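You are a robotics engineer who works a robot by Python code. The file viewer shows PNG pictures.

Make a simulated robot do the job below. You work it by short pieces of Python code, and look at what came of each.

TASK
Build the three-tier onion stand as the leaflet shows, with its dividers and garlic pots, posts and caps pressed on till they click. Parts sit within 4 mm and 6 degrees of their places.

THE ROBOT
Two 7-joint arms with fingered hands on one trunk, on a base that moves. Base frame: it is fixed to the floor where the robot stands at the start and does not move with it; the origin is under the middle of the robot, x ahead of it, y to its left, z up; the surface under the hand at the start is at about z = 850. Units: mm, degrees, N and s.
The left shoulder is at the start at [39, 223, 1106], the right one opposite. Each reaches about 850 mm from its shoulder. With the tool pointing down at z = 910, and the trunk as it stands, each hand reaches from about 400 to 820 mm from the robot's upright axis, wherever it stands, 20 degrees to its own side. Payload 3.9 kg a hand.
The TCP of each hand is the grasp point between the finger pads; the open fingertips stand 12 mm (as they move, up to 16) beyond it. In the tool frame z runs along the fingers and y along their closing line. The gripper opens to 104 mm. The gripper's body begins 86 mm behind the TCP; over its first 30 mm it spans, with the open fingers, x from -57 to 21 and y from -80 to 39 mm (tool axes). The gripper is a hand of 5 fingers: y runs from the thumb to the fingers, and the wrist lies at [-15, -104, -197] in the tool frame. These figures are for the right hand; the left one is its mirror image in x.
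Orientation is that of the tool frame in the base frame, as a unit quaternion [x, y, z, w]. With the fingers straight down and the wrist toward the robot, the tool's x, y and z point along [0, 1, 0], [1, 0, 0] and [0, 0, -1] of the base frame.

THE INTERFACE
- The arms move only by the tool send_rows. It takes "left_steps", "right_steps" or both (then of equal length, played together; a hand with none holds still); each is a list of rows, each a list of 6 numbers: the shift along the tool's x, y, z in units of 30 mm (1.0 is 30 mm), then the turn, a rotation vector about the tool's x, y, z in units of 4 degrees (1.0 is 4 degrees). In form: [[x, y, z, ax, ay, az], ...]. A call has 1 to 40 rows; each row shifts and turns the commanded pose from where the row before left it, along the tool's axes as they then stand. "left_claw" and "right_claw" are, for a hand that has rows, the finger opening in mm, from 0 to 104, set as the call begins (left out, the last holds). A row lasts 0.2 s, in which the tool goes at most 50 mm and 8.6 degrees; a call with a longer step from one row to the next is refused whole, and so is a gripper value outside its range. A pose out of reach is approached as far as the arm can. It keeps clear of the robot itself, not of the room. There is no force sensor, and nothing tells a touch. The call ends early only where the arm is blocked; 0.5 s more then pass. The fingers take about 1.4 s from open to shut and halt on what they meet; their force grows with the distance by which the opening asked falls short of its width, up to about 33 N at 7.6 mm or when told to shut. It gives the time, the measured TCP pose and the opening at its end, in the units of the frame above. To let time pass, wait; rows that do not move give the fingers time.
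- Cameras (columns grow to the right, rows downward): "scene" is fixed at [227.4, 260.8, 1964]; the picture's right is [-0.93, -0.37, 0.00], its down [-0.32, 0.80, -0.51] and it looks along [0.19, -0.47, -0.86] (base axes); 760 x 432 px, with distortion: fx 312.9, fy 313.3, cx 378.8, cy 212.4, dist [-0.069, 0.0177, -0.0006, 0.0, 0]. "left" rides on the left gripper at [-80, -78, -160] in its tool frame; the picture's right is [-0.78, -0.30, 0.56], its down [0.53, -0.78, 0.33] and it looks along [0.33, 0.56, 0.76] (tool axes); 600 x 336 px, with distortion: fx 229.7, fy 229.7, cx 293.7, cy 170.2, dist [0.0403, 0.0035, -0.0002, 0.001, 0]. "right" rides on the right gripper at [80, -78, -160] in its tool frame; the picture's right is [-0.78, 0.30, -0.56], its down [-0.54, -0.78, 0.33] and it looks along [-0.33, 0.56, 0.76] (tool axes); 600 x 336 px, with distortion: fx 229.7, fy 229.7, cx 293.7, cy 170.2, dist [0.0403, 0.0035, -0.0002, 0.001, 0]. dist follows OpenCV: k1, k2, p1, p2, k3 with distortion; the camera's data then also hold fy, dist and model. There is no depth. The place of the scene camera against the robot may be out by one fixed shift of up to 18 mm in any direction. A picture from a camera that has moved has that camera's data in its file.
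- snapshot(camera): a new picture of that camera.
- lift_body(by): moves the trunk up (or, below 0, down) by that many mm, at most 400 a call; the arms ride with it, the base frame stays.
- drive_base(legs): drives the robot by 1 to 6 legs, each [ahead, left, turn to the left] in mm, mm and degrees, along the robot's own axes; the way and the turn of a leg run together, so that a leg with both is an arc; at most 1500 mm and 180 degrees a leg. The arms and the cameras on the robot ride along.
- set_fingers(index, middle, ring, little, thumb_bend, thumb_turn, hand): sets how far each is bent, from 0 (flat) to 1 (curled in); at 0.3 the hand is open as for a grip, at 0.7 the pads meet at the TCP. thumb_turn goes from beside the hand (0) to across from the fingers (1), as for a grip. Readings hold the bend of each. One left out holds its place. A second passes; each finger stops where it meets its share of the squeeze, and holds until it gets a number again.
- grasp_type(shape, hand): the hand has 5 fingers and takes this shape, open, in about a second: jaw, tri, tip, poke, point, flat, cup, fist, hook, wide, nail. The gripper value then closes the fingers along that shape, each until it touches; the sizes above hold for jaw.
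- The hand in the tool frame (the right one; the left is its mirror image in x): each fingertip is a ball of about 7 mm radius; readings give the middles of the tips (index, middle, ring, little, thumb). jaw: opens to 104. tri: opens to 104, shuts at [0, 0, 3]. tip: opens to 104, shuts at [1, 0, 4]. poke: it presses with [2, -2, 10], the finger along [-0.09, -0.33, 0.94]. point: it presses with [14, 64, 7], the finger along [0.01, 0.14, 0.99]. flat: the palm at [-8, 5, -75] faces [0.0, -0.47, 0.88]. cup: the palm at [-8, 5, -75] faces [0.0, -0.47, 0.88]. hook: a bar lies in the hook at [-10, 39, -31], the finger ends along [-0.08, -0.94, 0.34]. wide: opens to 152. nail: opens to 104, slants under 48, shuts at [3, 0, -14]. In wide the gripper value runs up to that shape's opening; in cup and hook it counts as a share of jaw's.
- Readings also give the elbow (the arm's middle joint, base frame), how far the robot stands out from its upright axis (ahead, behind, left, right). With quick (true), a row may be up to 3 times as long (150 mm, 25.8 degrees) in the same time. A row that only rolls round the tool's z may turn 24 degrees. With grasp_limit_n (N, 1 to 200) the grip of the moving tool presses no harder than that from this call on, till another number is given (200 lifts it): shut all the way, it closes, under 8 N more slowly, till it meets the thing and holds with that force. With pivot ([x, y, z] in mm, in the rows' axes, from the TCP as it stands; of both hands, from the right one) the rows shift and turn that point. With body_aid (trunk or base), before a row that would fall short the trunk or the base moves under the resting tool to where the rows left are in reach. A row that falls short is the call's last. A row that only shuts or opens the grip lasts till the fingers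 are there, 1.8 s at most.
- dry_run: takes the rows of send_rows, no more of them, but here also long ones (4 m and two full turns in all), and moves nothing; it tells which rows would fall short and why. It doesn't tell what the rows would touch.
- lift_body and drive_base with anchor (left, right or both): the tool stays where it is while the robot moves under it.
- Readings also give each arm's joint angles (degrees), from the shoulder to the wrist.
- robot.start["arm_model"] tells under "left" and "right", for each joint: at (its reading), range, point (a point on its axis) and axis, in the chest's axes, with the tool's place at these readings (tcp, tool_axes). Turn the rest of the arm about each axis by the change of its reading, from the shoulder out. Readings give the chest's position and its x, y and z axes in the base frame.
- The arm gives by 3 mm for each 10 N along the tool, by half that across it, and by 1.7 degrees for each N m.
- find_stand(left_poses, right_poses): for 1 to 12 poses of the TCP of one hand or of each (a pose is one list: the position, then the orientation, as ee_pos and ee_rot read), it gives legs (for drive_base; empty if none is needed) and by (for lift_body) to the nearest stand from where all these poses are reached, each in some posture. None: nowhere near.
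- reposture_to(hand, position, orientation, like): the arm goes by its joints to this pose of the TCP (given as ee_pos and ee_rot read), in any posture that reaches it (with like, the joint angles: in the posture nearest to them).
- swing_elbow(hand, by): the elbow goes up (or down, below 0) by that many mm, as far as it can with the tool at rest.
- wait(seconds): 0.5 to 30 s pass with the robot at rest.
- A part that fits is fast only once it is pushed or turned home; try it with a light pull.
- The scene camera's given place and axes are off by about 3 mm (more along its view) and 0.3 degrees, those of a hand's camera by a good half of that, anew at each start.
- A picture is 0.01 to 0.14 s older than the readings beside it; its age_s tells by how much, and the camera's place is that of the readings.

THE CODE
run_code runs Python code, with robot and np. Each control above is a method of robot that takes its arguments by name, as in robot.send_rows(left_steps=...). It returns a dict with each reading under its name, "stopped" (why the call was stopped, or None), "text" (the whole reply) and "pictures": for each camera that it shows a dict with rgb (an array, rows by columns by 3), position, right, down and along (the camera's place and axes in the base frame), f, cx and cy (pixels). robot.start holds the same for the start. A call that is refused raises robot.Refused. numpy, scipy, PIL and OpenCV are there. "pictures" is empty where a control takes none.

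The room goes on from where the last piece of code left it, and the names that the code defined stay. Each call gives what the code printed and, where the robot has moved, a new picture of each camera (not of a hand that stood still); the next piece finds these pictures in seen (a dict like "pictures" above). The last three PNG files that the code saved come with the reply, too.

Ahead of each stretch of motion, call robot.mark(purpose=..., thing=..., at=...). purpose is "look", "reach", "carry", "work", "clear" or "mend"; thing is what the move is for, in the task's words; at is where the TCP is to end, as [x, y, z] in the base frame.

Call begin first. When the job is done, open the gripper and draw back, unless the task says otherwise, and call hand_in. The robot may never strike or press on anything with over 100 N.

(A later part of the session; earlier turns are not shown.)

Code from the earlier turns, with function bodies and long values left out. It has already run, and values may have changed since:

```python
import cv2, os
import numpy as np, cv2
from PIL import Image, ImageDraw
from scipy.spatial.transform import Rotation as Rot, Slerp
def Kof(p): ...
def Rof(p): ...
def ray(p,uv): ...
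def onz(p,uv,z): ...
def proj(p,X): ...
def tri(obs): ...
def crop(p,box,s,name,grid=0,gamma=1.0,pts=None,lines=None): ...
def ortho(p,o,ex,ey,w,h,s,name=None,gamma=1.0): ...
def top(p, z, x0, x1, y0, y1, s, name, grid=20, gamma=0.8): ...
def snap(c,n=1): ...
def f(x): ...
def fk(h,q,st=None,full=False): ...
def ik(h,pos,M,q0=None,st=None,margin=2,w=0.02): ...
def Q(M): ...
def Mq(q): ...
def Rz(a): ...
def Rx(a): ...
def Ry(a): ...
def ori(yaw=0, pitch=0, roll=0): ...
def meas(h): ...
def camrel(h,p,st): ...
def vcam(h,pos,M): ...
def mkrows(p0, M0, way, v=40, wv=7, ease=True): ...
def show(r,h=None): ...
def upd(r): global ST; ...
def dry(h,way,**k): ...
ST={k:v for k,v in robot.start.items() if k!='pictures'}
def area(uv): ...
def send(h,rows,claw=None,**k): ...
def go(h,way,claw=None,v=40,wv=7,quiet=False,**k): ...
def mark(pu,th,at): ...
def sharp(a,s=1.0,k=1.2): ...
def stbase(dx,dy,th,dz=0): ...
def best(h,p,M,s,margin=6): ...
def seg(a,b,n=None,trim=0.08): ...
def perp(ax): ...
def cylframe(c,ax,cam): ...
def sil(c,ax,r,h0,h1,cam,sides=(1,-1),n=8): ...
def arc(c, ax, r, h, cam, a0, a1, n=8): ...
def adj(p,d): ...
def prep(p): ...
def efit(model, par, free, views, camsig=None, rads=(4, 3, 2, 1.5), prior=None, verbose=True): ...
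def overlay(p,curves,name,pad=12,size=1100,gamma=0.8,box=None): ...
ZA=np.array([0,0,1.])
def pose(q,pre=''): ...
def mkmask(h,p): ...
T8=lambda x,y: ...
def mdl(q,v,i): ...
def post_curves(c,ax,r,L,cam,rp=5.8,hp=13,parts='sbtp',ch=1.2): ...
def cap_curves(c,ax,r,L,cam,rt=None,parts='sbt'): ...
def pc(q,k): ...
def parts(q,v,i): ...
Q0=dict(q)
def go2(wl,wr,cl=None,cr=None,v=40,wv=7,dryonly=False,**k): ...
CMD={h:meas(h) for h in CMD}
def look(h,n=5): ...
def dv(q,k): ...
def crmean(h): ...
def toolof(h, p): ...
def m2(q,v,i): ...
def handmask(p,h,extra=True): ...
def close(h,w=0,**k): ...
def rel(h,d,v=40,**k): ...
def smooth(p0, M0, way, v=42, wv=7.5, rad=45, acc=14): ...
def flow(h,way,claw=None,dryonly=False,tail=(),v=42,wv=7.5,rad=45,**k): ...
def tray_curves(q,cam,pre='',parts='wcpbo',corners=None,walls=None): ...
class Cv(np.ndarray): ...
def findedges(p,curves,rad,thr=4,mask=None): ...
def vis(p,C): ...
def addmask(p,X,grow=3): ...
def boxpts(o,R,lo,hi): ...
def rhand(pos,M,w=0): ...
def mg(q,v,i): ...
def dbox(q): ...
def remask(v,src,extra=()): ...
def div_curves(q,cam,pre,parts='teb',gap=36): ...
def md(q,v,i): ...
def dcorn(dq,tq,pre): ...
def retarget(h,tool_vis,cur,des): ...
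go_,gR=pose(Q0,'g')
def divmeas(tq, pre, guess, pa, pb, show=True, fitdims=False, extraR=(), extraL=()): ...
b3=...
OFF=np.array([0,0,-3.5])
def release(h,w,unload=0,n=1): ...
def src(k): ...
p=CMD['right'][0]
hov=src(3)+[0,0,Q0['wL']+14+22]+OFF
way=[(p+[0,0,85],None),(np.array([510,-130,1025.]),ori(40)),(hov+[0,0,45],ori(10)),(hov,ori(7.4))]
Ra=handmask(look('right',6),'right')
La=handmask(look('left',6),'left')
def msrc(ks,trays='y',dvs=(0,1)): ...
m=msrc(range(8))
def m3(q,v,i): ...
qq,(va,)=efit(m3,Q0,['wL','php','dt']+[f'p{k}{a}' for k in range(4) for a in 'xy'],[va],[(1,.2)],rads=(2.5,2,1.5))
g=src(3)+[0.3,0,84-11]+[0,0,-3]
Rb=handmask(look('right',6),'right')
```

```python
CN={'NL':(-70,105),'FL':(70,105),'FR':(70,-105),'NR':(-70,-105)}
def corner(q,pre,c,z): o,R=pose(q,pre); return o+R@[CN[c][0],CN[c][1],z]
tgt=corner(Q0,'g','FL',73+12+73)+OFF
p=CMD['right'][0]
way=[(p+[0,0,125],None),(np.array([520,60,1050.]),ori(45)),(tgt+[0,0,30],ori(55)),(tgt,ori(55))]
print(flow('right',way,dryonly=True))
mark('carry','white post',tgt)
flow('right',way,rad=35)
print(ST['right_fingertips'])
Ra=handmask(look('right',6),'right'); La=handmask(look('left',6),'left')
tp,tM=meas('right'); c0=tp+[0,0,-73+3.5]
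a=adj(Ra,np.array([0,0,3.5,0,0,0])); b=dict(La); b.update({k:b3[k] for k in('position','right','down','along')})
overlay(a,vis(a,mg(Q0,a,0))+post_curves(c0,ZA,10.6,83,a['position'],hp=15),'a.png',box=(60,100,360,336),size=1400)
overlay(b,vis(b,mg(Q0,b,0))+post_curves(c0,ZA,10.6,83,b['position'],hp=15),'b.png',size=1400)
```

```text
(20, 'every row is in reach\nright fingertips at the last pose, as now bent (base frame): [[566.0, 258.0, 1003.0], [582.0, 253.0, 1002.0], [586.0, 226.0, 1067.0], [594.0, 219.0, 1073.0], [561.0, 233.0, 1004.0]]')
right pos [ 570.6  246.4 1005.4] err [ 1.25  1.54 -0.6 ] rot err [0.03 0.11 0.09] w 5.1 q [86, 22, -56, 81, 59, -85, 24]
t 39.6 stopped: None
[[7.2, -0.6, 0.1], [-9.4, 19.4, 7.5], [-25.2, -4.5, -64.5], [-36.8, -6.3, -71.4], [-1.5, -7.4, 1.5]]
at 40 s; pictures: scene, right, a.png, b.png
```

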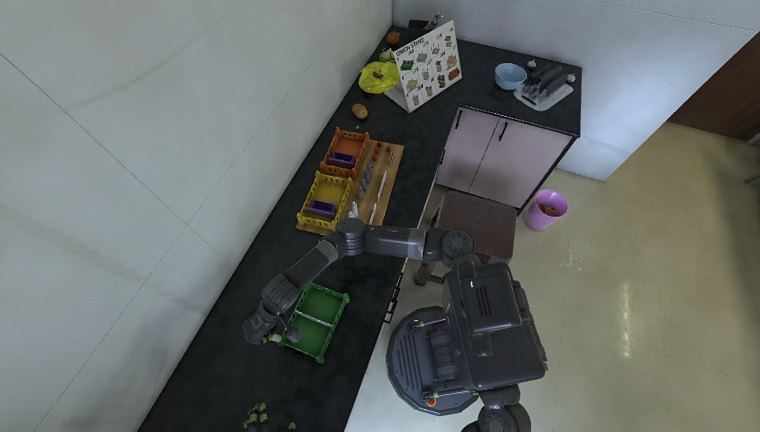

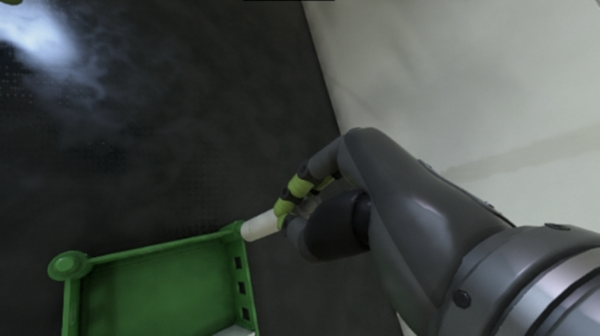

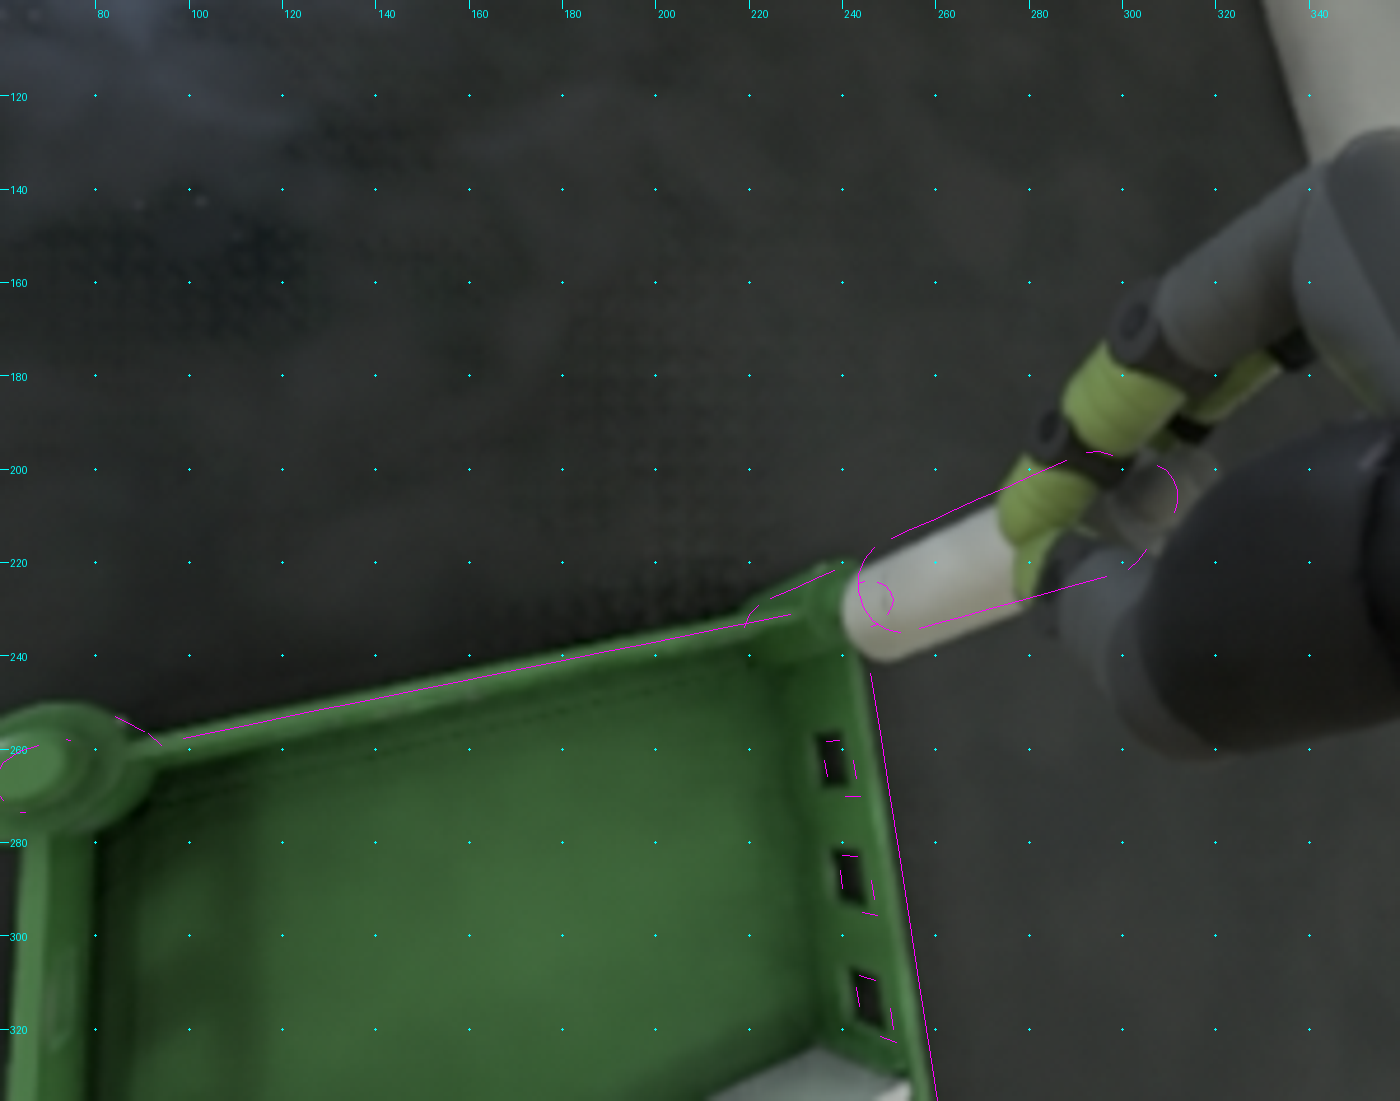

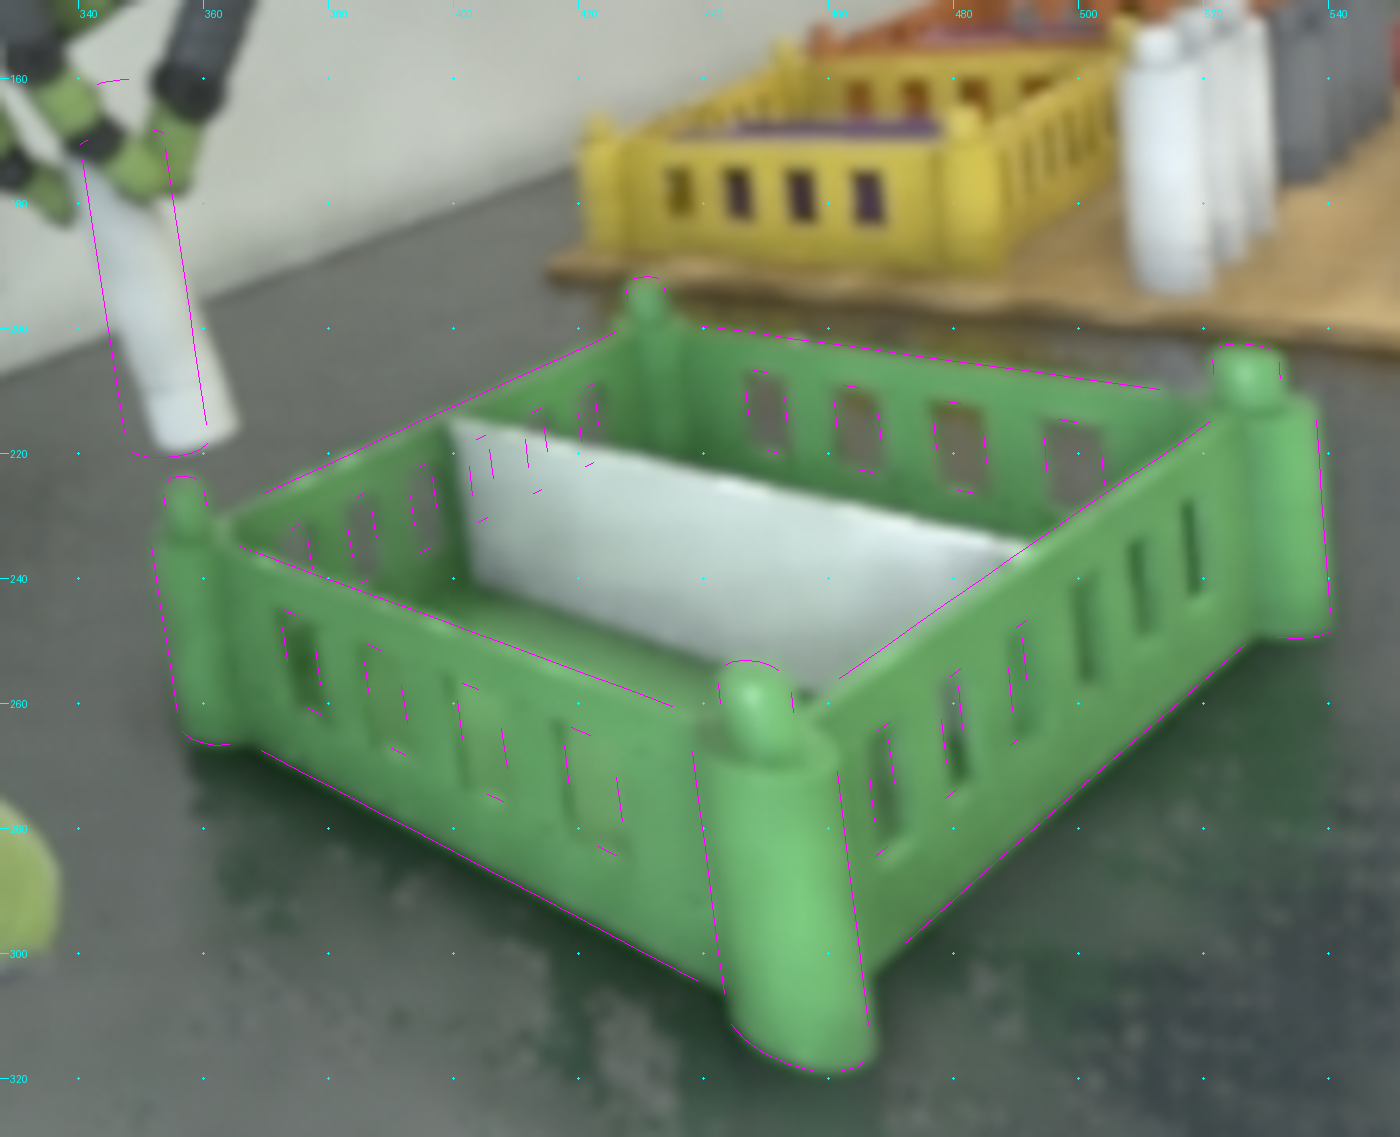

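```python
lib9=r'''
def axis(q): a=np.array([np.tan(np.radians(q['tx'])),np.tan(np.radians(q['ty'])),1.]); return a/np.linalg.norm(a)
def cylpts(c,ax,r,h0,h1):
    u,w=perp(ax); t=np.linspace(0,2*np.pi,12,endpoint=False)
    return np.vstack([c+h*ax+r*(np.cos(t)[:,None]*u+np.sin(t)[:,None]*w) for h in(h0,h1)])
def heldpost(q,v,i):
    c=np.array([q['px'],q['py'],q['pz']]); ax=axis(q); cam=v['position']
    C=sil(c,ax,q['pr'],3,q['pvis'],cam,n=16)+[arc(c,ax,q['pr'],0,cam,-75,75,14)]
    if q.get('ptop',0) and i==0:
        C+=[arc(c,ax,q['pr'],q['pL'],cam,-50,50,6),arc(c,ax,4.4,q['pL']+q['php'],cam,120,240,5)]
    return C
def rotto(a,b):
    v=np.cross(a,b); s=np.linalg.norm(v)
    return np.eye(3) if s<1e-9 else Rot.from_rotvec(v/s*np.arctan2(s,a@b)).as_matrix()
def setcam(p,src_):
    b=dict(p); b.update({k:src_[k] for k in('position','right','down','along')}); return b
def register(views,model,tq,occl,sig=((4,.4),(3,.3)),rads=(4,3,2,1.5,1.2)):
    vs=[]
    for v,oc in zip(views,occl):
        for X in oc: v=addmask(v,X)
        vs.append(v)
    _,vs=efit(model,tq,[],vs,list(sig),rads=rads)
    return [remask(v,s) for v,s in zip(vs,views)]
'''
open('lib9.py','w').write(lib9); exec(lib9)
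print(tri([(a,(249.5,230.5)),(b,(359,216.5))]), tri([(a,(290,216)),(b,(346,177))]))
pq=dict(px=c0[0]-3,py=c0[1]-7,pz=c0[2]+2,tx=8,ty=8,pr=10.6,pvis=52,pL=83,php=15)
c=np.array([pq['px'],pq['py'],pq['pz']])
a2,b2=register([adj(a,np.array([1,-1.5,0,0,0,0])),b],mg,Q0,[[cylpts(c,axis(pq),13,0,98)],[cylpts(c,axis(pq),13,0,98)]+rhand(tp,tM)])
tp,tM=toolof('right',a2); print('vis',tp,'cmd',CMD['right'][0])
print(tri([(a2,(249.5,230.5)),(b2,(359,216.5))]), tri([(a2,(290,216)),(b2,(346,177))]))
overlay(a2,heldpost(pq,a2,0)+vis(a2,mg(Q0,a2,0)),'a.png',box=(200,170,330,290))
overlay(b2,heldpost(pq,b2,1)+vis(b2,mg(Q0,b2,0)),'b.png',box=(310,140,410,270))
```

```text
(array([564.78, 240.93, 938.61]), [0.0, 0.0]) (array([ 575.09,  244.42, 1005.26]), [2.6, 1.4])

  med res [(0.18, 79), (0.21, 270)] cam [[1.66, -0.27, 2.18, 0.02, 0.28, -0.2], [0.29, 0.86, -0.22, -0.05, -0.01, -0.04]]
vis [ 571.43  243.64 1009.09] cmd [ 569.35  244.86 1006.  ]
(array([567.67, 239.05, 937.29]), [0.0, 0.0]) (array([ 578.44,  242.46, 1004.59]), [2.4, 1.3])
at 40 s; pictures: a.png, b.png
```

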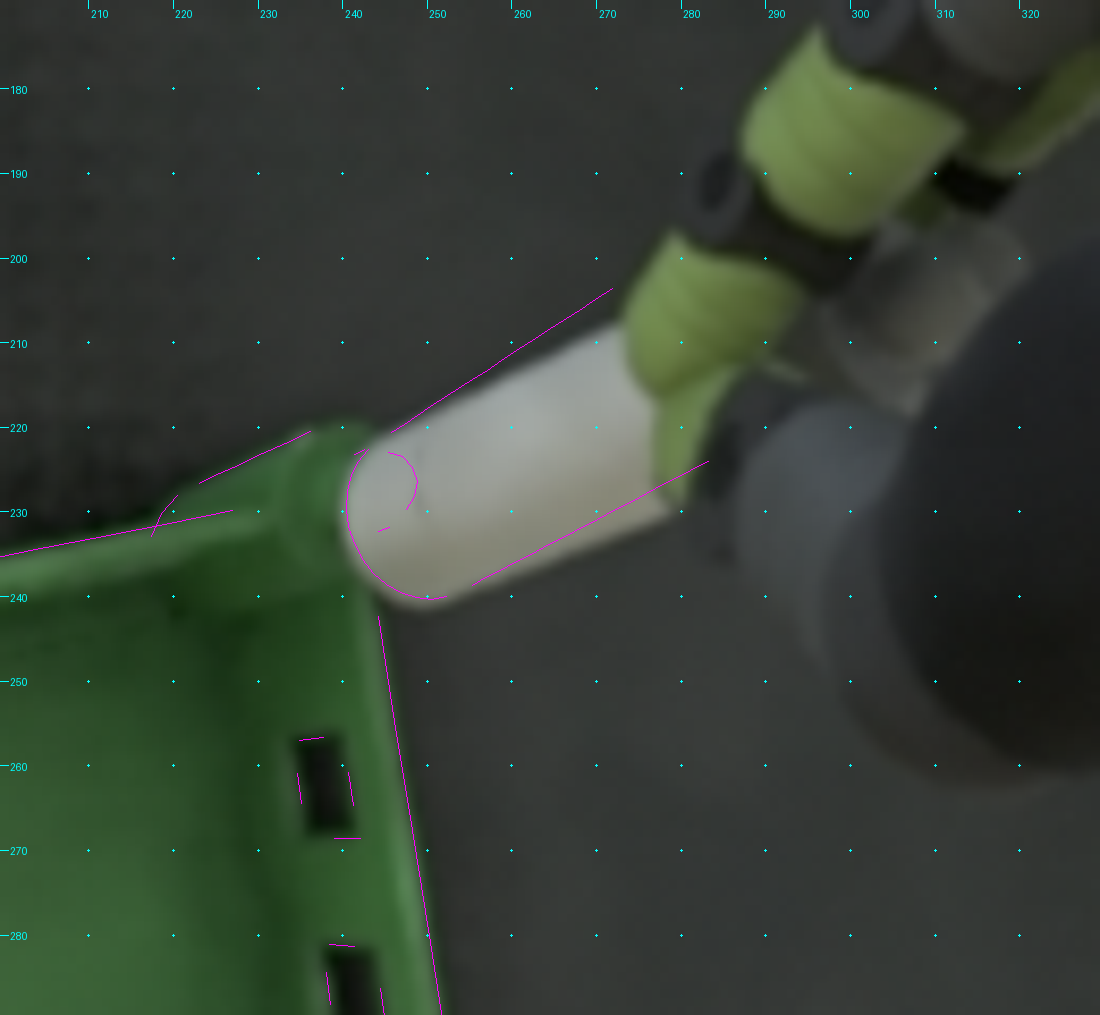

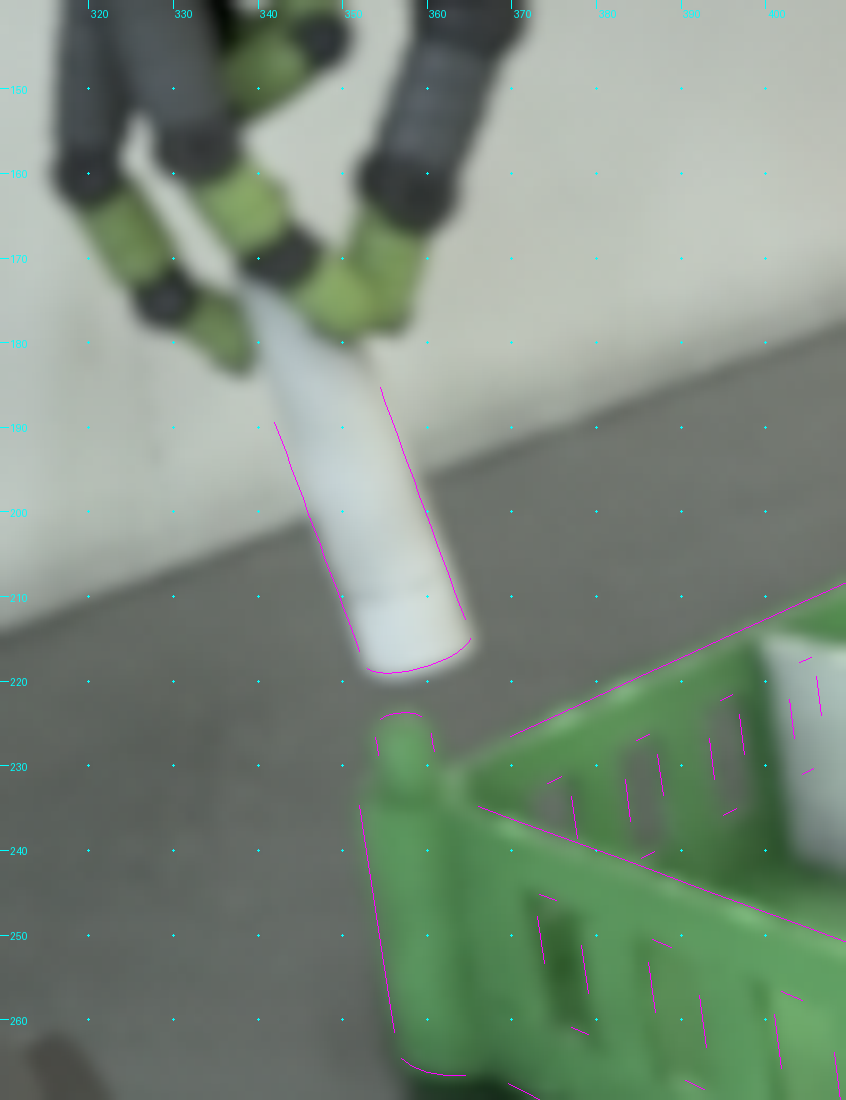

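```python
pq.update(px=567.5,py=239,pz=937,tx=9,ty=5,pvis=50)
pq,_=efit(heldpost,pq,['px','py','pz','tx','ty'],[a2,b2],rads=(3,2,1.5))
c=np.array([pq['px'],pq['py'],pq['pz']])
print('rel peg',c-corner(Q0,'g','FL',73),'in tool',tM.T@(c-tp),tM.T@axis(pq))
full=lambda v:post_curves(c,axis(pq),10.6,83,v['position'],hp=15,rp=5.6)
overlay(a2,full(a2),'a.png',box=(200,170,330,290))
overlay(b2,full(b2),'b.png',box=(310,140,410,270))
```

```text
px=567.29(0.25) py=238.92(0.16) pz=936.43(0.27) tx=10.83(0.84) ty=4.86(0.44)
  med res [(0.08, 38), (0.15, 46)] cam []
rel peg [-2.06 -5.93 11.93] in tool [ 0.23 -5.85 72.7 ] [-0.1   0.17 -0.98]
at 40 s; pictures: a.png, b.png
```

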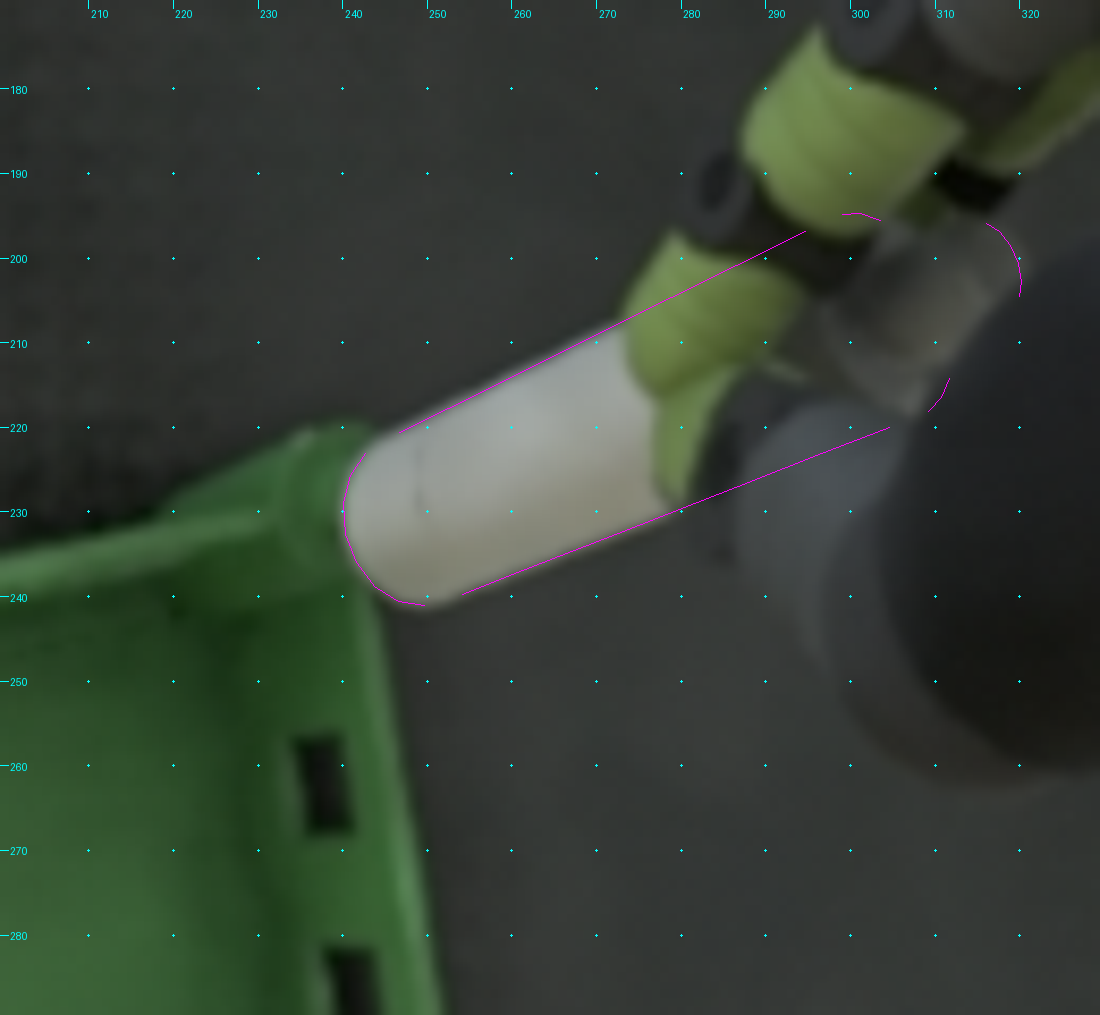

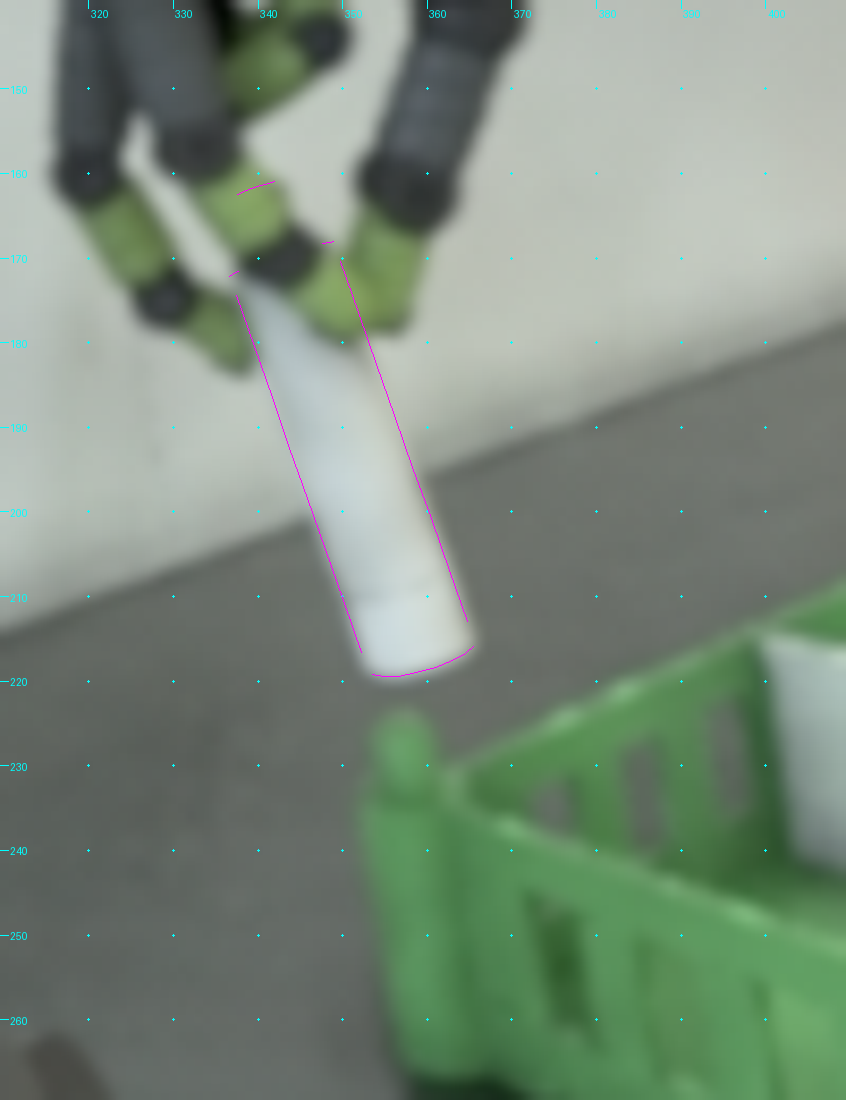

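```python
def post_target(pq,tp,dest):
    c=np.array([pq['px'],pq['py'],pq['pz']]); dR=rotto(axis(pq),ZA)
    return retarget('right',tp,(c,np.eye(3)),(dest,dR))
LB={'v':b2}; RADJ=np.array([1,-.5,3.5,0,0,0.])
def postmeas(model,tq,guess,L=83,ax=ZA,occ=(),pvis=None,peg=None,radj=None,r=10.6,fit=('px','py','pz','tx','ty'),rads=(4,3,2,1.5),prior=None):
    R_=handmask(look('right',6),'right'); L_=handmask(look('left',6),'left')
    a=adj(R_,RADJ if radj is None else radj); b=setcam(L_,LB['v']); tp,tM=toolof('right',a)
    cy=cylpts(guess,ax,r+3,-1,L+15)
    a2,b2=register([a,b],model,tq,[[cy]+list(occ),[cy]+rhand(tp,tM)+list(occ)]); LB['v']=b2; LB['r']=a2
    tp,tM=toolof('right',a2)
    pq=dict(px=guess[0],py=guess[1],pz=guess[2],tx=np.degrees(np.arctan2(ax[0],ax[2])),ty=np.degrees(np.arctan2(ax[1],ax[2])),pr=r,pvis=pvis or L-30,pL=L,php=15)
    pq,_=efit(heldpost,pq,list(fit),[a2,b2],rads=rads,prior=prior)
    c=np.array([pq['px'],pq['py'],pq['pz']])
    print('vis',tp,'vis-cmd',tp-CMD['right'][0],'in tool',tM.T@(c-tp),np.degrees(tM.T@axis(pq))[:2])
    if peg is not None: print('REL peg base',c-peg)
    ims=[]
    for v,nm in((a2,'a.png'),(b2,'b.png')):
        uv=proj(v,[c-[0,0,35],c+axis(pq)*(L+15)]); m_=uv.mean(0); s=max(45,np.abs(uv[0]-uv[1]).max()/2+18)
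        overlay(v,post_curves(c,axis(pq),r,L,v['position'],hp=15,rp=5.6)+vis(v,model(tq,v,0)),nm,box=(int(m_[0]-s),int(m_[1]-s),int(m_[0]+s),int(m_[1]+s)),size=750)
    A,B=Image.open('a.png'),Image.open('b.png'); W=Image.new('RGB',(A.width+B.width,max(A.height,B.height))); W.paste(A,(0,0)); W.paste(B,(A.width,0)); os.remove('a.png'); os.remove('b.png'); W.save('m.png')
    return pq,tp
peg=corner(Q0,'g','FL',59)
p1,M1=post_target(pq,tp,peg+[0,0,17.5])
mark('carry','white post',p1)
go('right',[(p1,M1)],v=6,wv=3); print(ST['right_fingertips'])
pq,tp=postmeas(mg,Q0,peg+[0,0,17.5],peg=peg)
```

```text
right pos [557.4 245.  997.2] err [-0.31  0.3   0.  ] rot err [-0.26  0.35 -0.1 ] w 4.9 q [83, 27, -59, 95, 48, -80, 31]
t 41.0 stopped: None
[[7.2, -0.6, 0.1], [-9.4, 19.4, 7.5], [-25.2, -4.5, -64.5], [-36.8, -6.3, -71.4], [-1.5, -7.4, 1.5]]

  med res [(0.17, 71), (0.24, 259)] cam [[0.75, 0.22, 2.32, -0.04, 0.16, -0.34], [-0.01, 0.02, 0.58, 0.03, 0.02, 0.0]]
px=568.74(0.29) py=244.95(0.16) pz=928.67(0.27) tx=0.22(0.75) ty=-0.46(0.43)
  med res [(0.13, 37), (0.08, 44)] cam []
vis [ 559.02  243.17 1001.5 ] vis-cmd [ 1.32 -1.53  4.3 ] in tool [ 0.61 -5.22 73.31] [-6.28  9.3 ]
REL peg base [-0.61  0.1  18.17]
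at 41 s; pictures: scene, right, m.png
```

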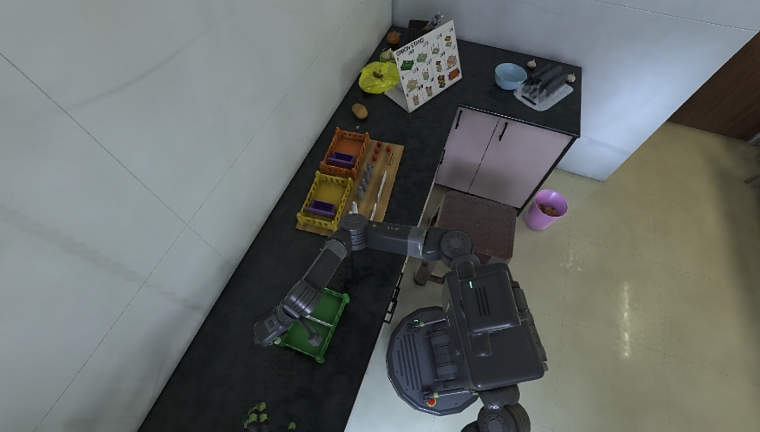

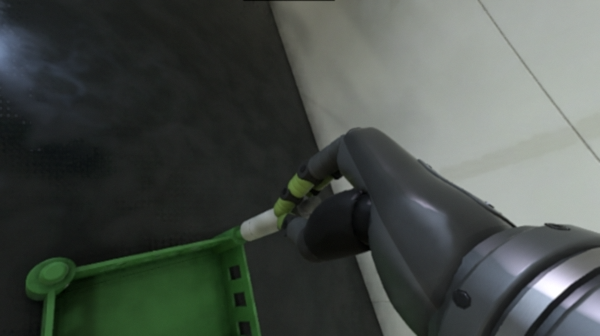

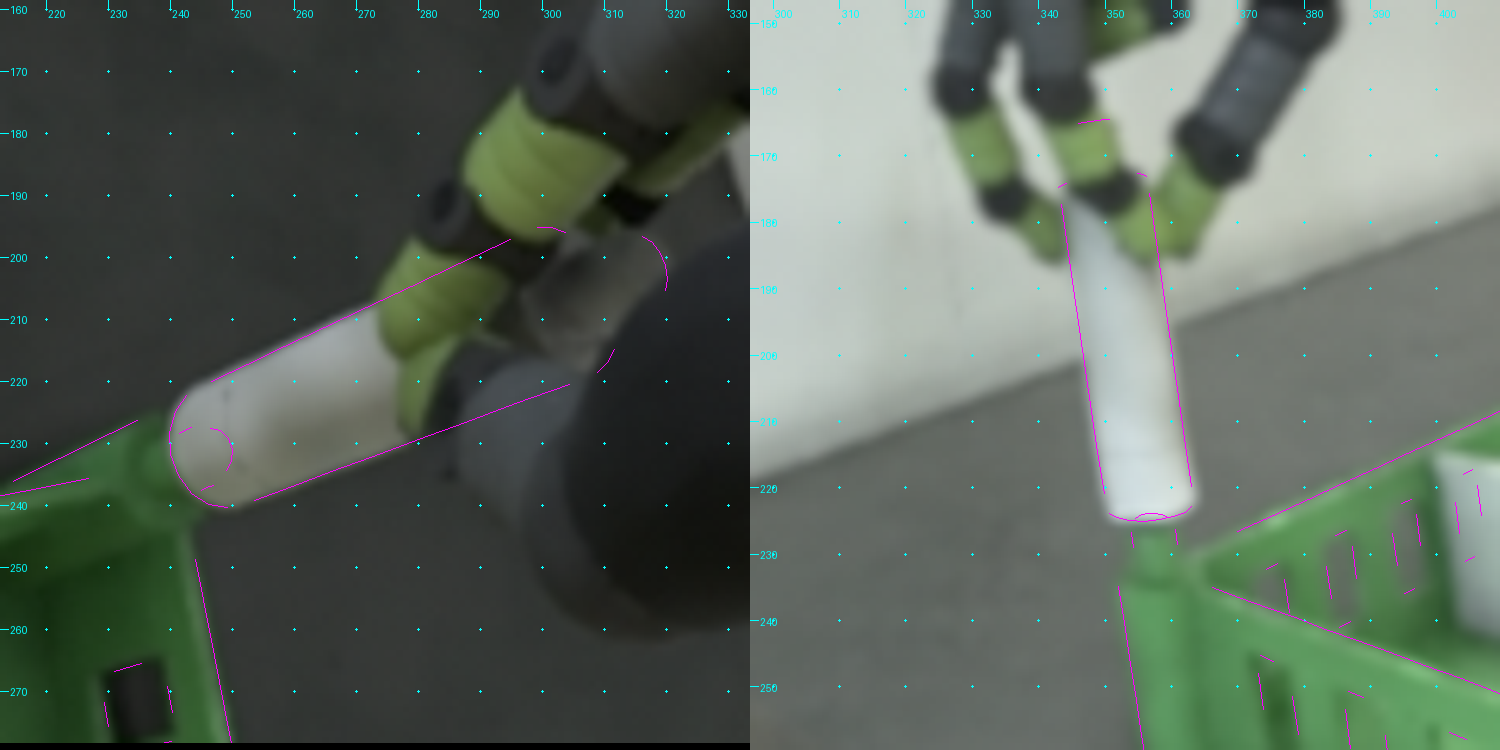

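```python
p=CMD['right'][0]
mark('work','white post',p+[0.6,0,-18])
go('right',[(p+[0.6,-.1,-3],None,3),(p+[0.6,-.1,-18],None,3)]); print(ST['right_fingertips'])
pq,tp=postmeas(mg,Q0,peg+[0,0,1.5],peg=peg)
```

```text
right pos [558.7 245.9 980.7] err [0.39 1.3  1.5 ] rot err [-0.03 -0.08 -0.13] w 4.9 q [81, 27, -59, 96, 47, -78, 32]
t 42.8 stopped: None
[[7.2, -0.6, 0.1], [-9.4, 19.4, 7.5], [-25.2, -4.5, -64.5], [-36.8, -6.3, -71.4], [-1.5, -7.4, 1.5]]

  med res [(0.14, 64), (0.21, 257)] cam [[-0.36, -1.49, 2.68, -0.07, 0.1, -0.29], [0.03, 0.07, -0.54, -0.04, -0.02, -0.01]]
px=569.33(0.29) py=244.86(0.16) pz=911.27(0.27) tx=0.77(0.69) ty=-0.34(0.43)
  med res [(0.12, 36), (0.12, 46)] cam []
vis [559.66 243.1  983.47] vis-cmd [ 1.36 -1.5   4.28] in tool [ 0.91 -5.51 72.65] [-6.93  9.96]
REL peg base [-0.03 -0.    0.77]
at 43 s; pictures: scene, right, m.png
```

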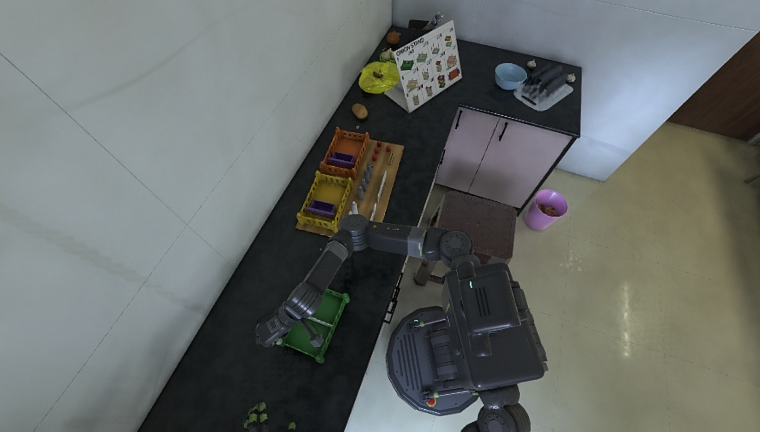

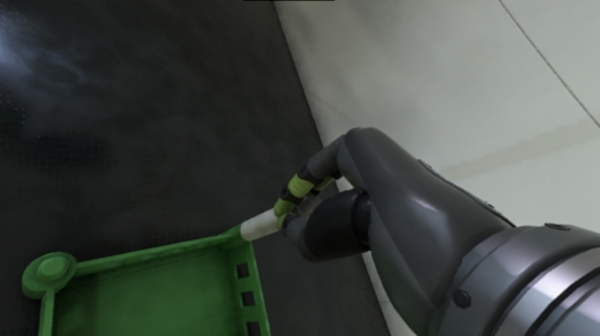

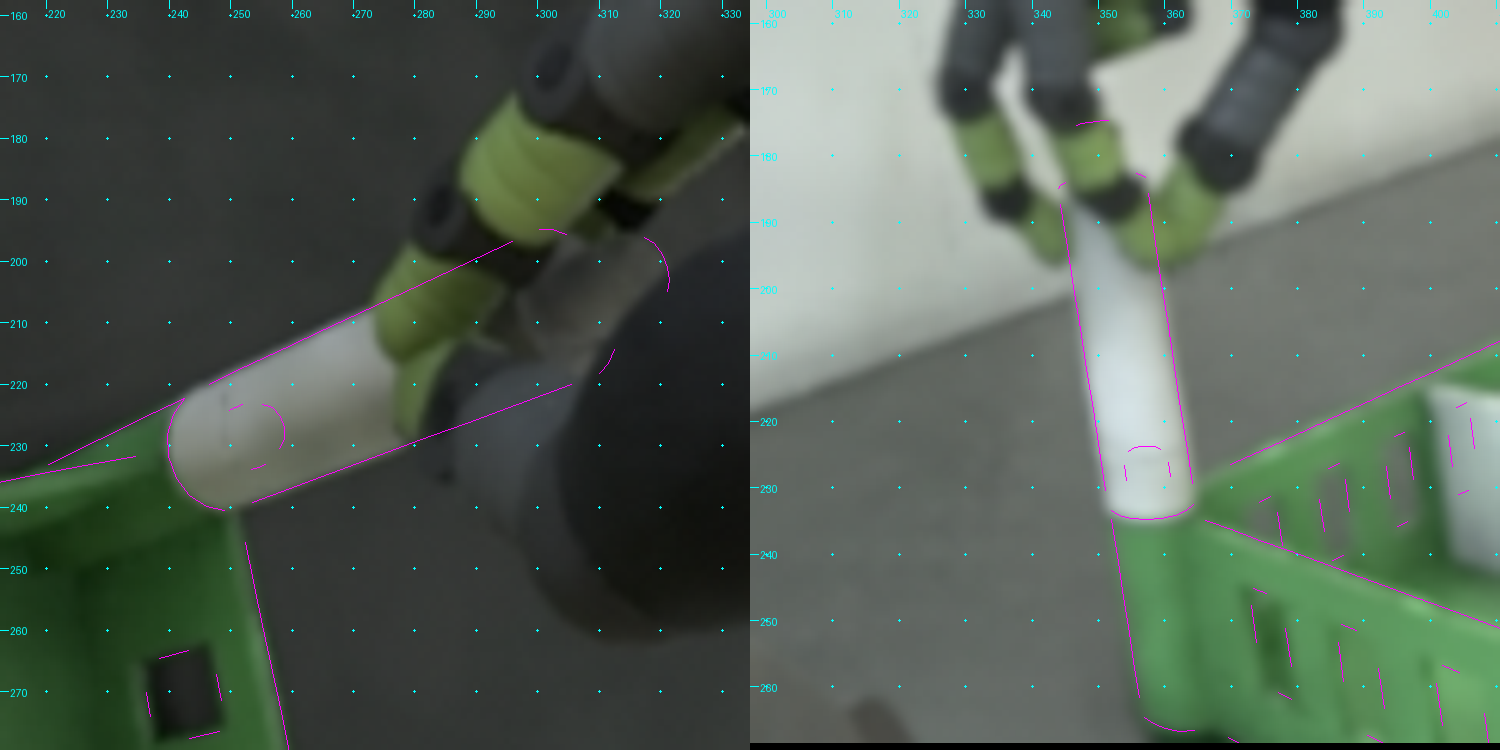

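```python
p=CMD['right'][0].copy(); pseat=p.copy()
go('right',[(p+[0,0,-7],None,2)]); print(ST['right_fingertips'])
pq,tp=postmeas(mg,Q0,peg+[0,0,0],peg=peg)
```

```text
right pos [557.9 245.6 979. ] err [-0.41  1.    6.8 ] rot err [ 0.18 -0.15 -0.11] w 5.0 q [80, 27, -59, 96, 46, -78, 32]
t 43.8 stopped: None
[[7.2, -0.6, 0.1], [-9.4, 19.4, 7.5], [-25.2, -4.5, -64.5], [-36.8, -6.3, -71.4], [-1.5, -7.4, 1.5]]

  med res [(0.18, 68), (0.18, 259)] cam [[-0.78, -0.31, 1.36, -0.14, 0.1, -0.42], [-0.22, -0.41, -0.07, -0.01, 0.03, 0.01]]
px=569.60(0.29) py=244.49(0.16) pz=910.16(0.28) tx=0.16(0.66) ty=0.07(0.41)
  med res [(0.12, 37), (0.12, 46)] cam []
vis [559.58 243.33 982.07] vis-cmd [ 1.27 -1.27  9.88] in tool [ 0.3  -6.13 72.36] [-6.22 10.25]
REL peg base [ 0.25 -0.37 -0.34]
at 44 s; pictures: scene, m.png
```

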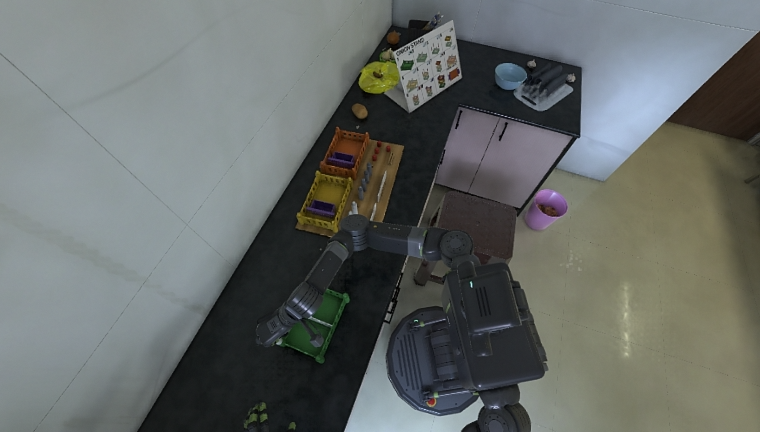

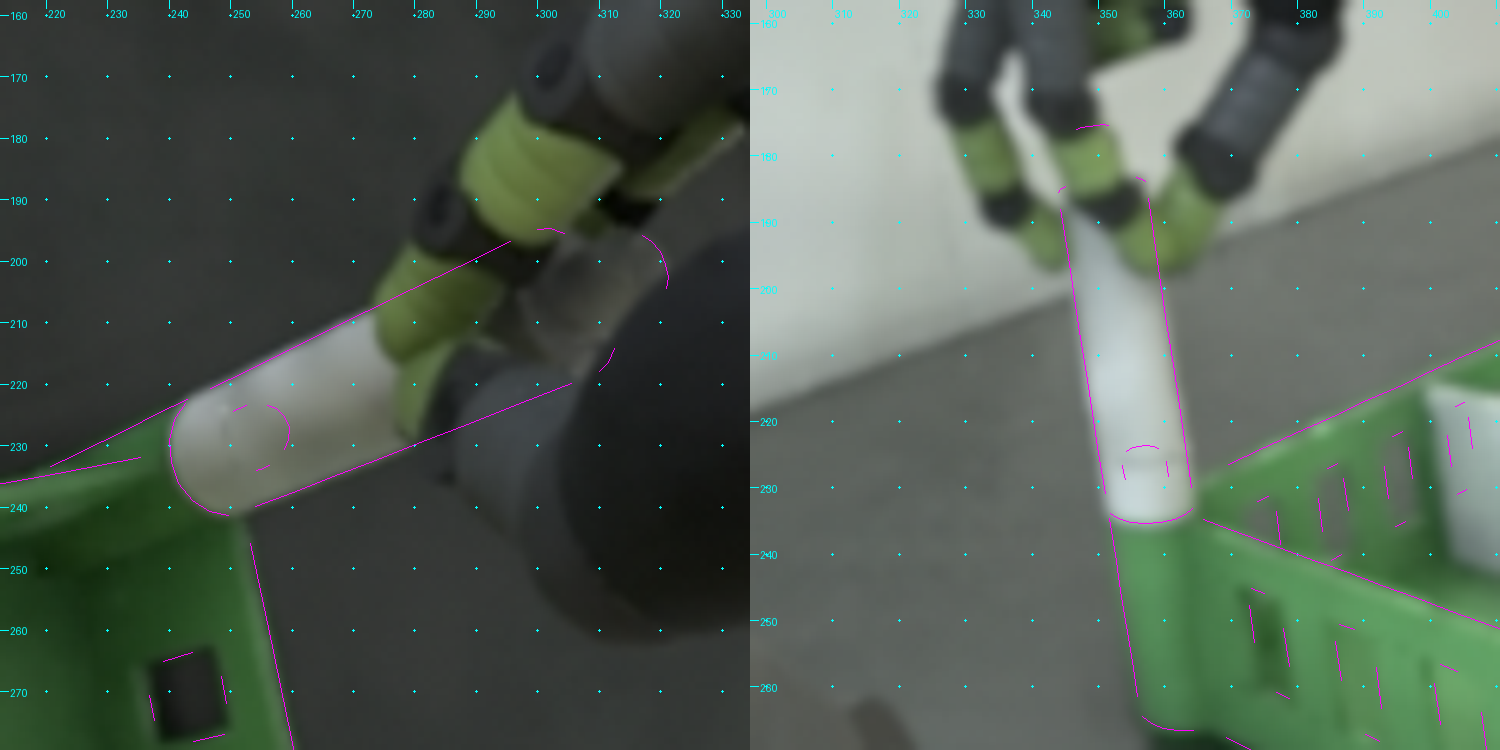

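```python
Lpre=LB['v']; Rpre=LB['r']
go('right',[(pseat+[0,0,3.5],None,3)]); print(ST['right_fingertips'])
Lp=look('left',6); Rp=look('right',6)
def pair(A,B,box,s,name,gamma=.8):
    crop(A,box,s,'t1.png',grid=10,gamma=gamma); crop(B,box,s,'t2.png',grid=10,gamma=gamma)
    a,b=Image.open('t1.png'),Image.open('t2.png'); W=Image.new('RGB',(a.width*2,a.height)); W.paste(a,(0,0)); W.paste(b,(a.width,0)); os.remove('t1.png'); os.remove('t2.png'); W.save(name)
pair(Lpre,Lp,(330,190,400,280),10,'a.png'); pair(Rpre,Rp,(200,195,290,285),8,'b.png',.6)
```

```text
right pos [559.3 244.9 983.5] err [0.99 0.3  0.8 ] rot err [-0.12  0.07 -0.09] w 4.3 q [81, 27, -59, 96, 47, -78, 31]
t 45.1 stopped: None
[[7.2, -0.6, 0.1], [-9.8, 17.7, 7.3], [-25.2, -4.5, -64.5], [-36.8, -6.3, -71.4], [-1.5, -7.4, 1.5]]
at 45 s; pictures: scene, right, a.png, b.png
```

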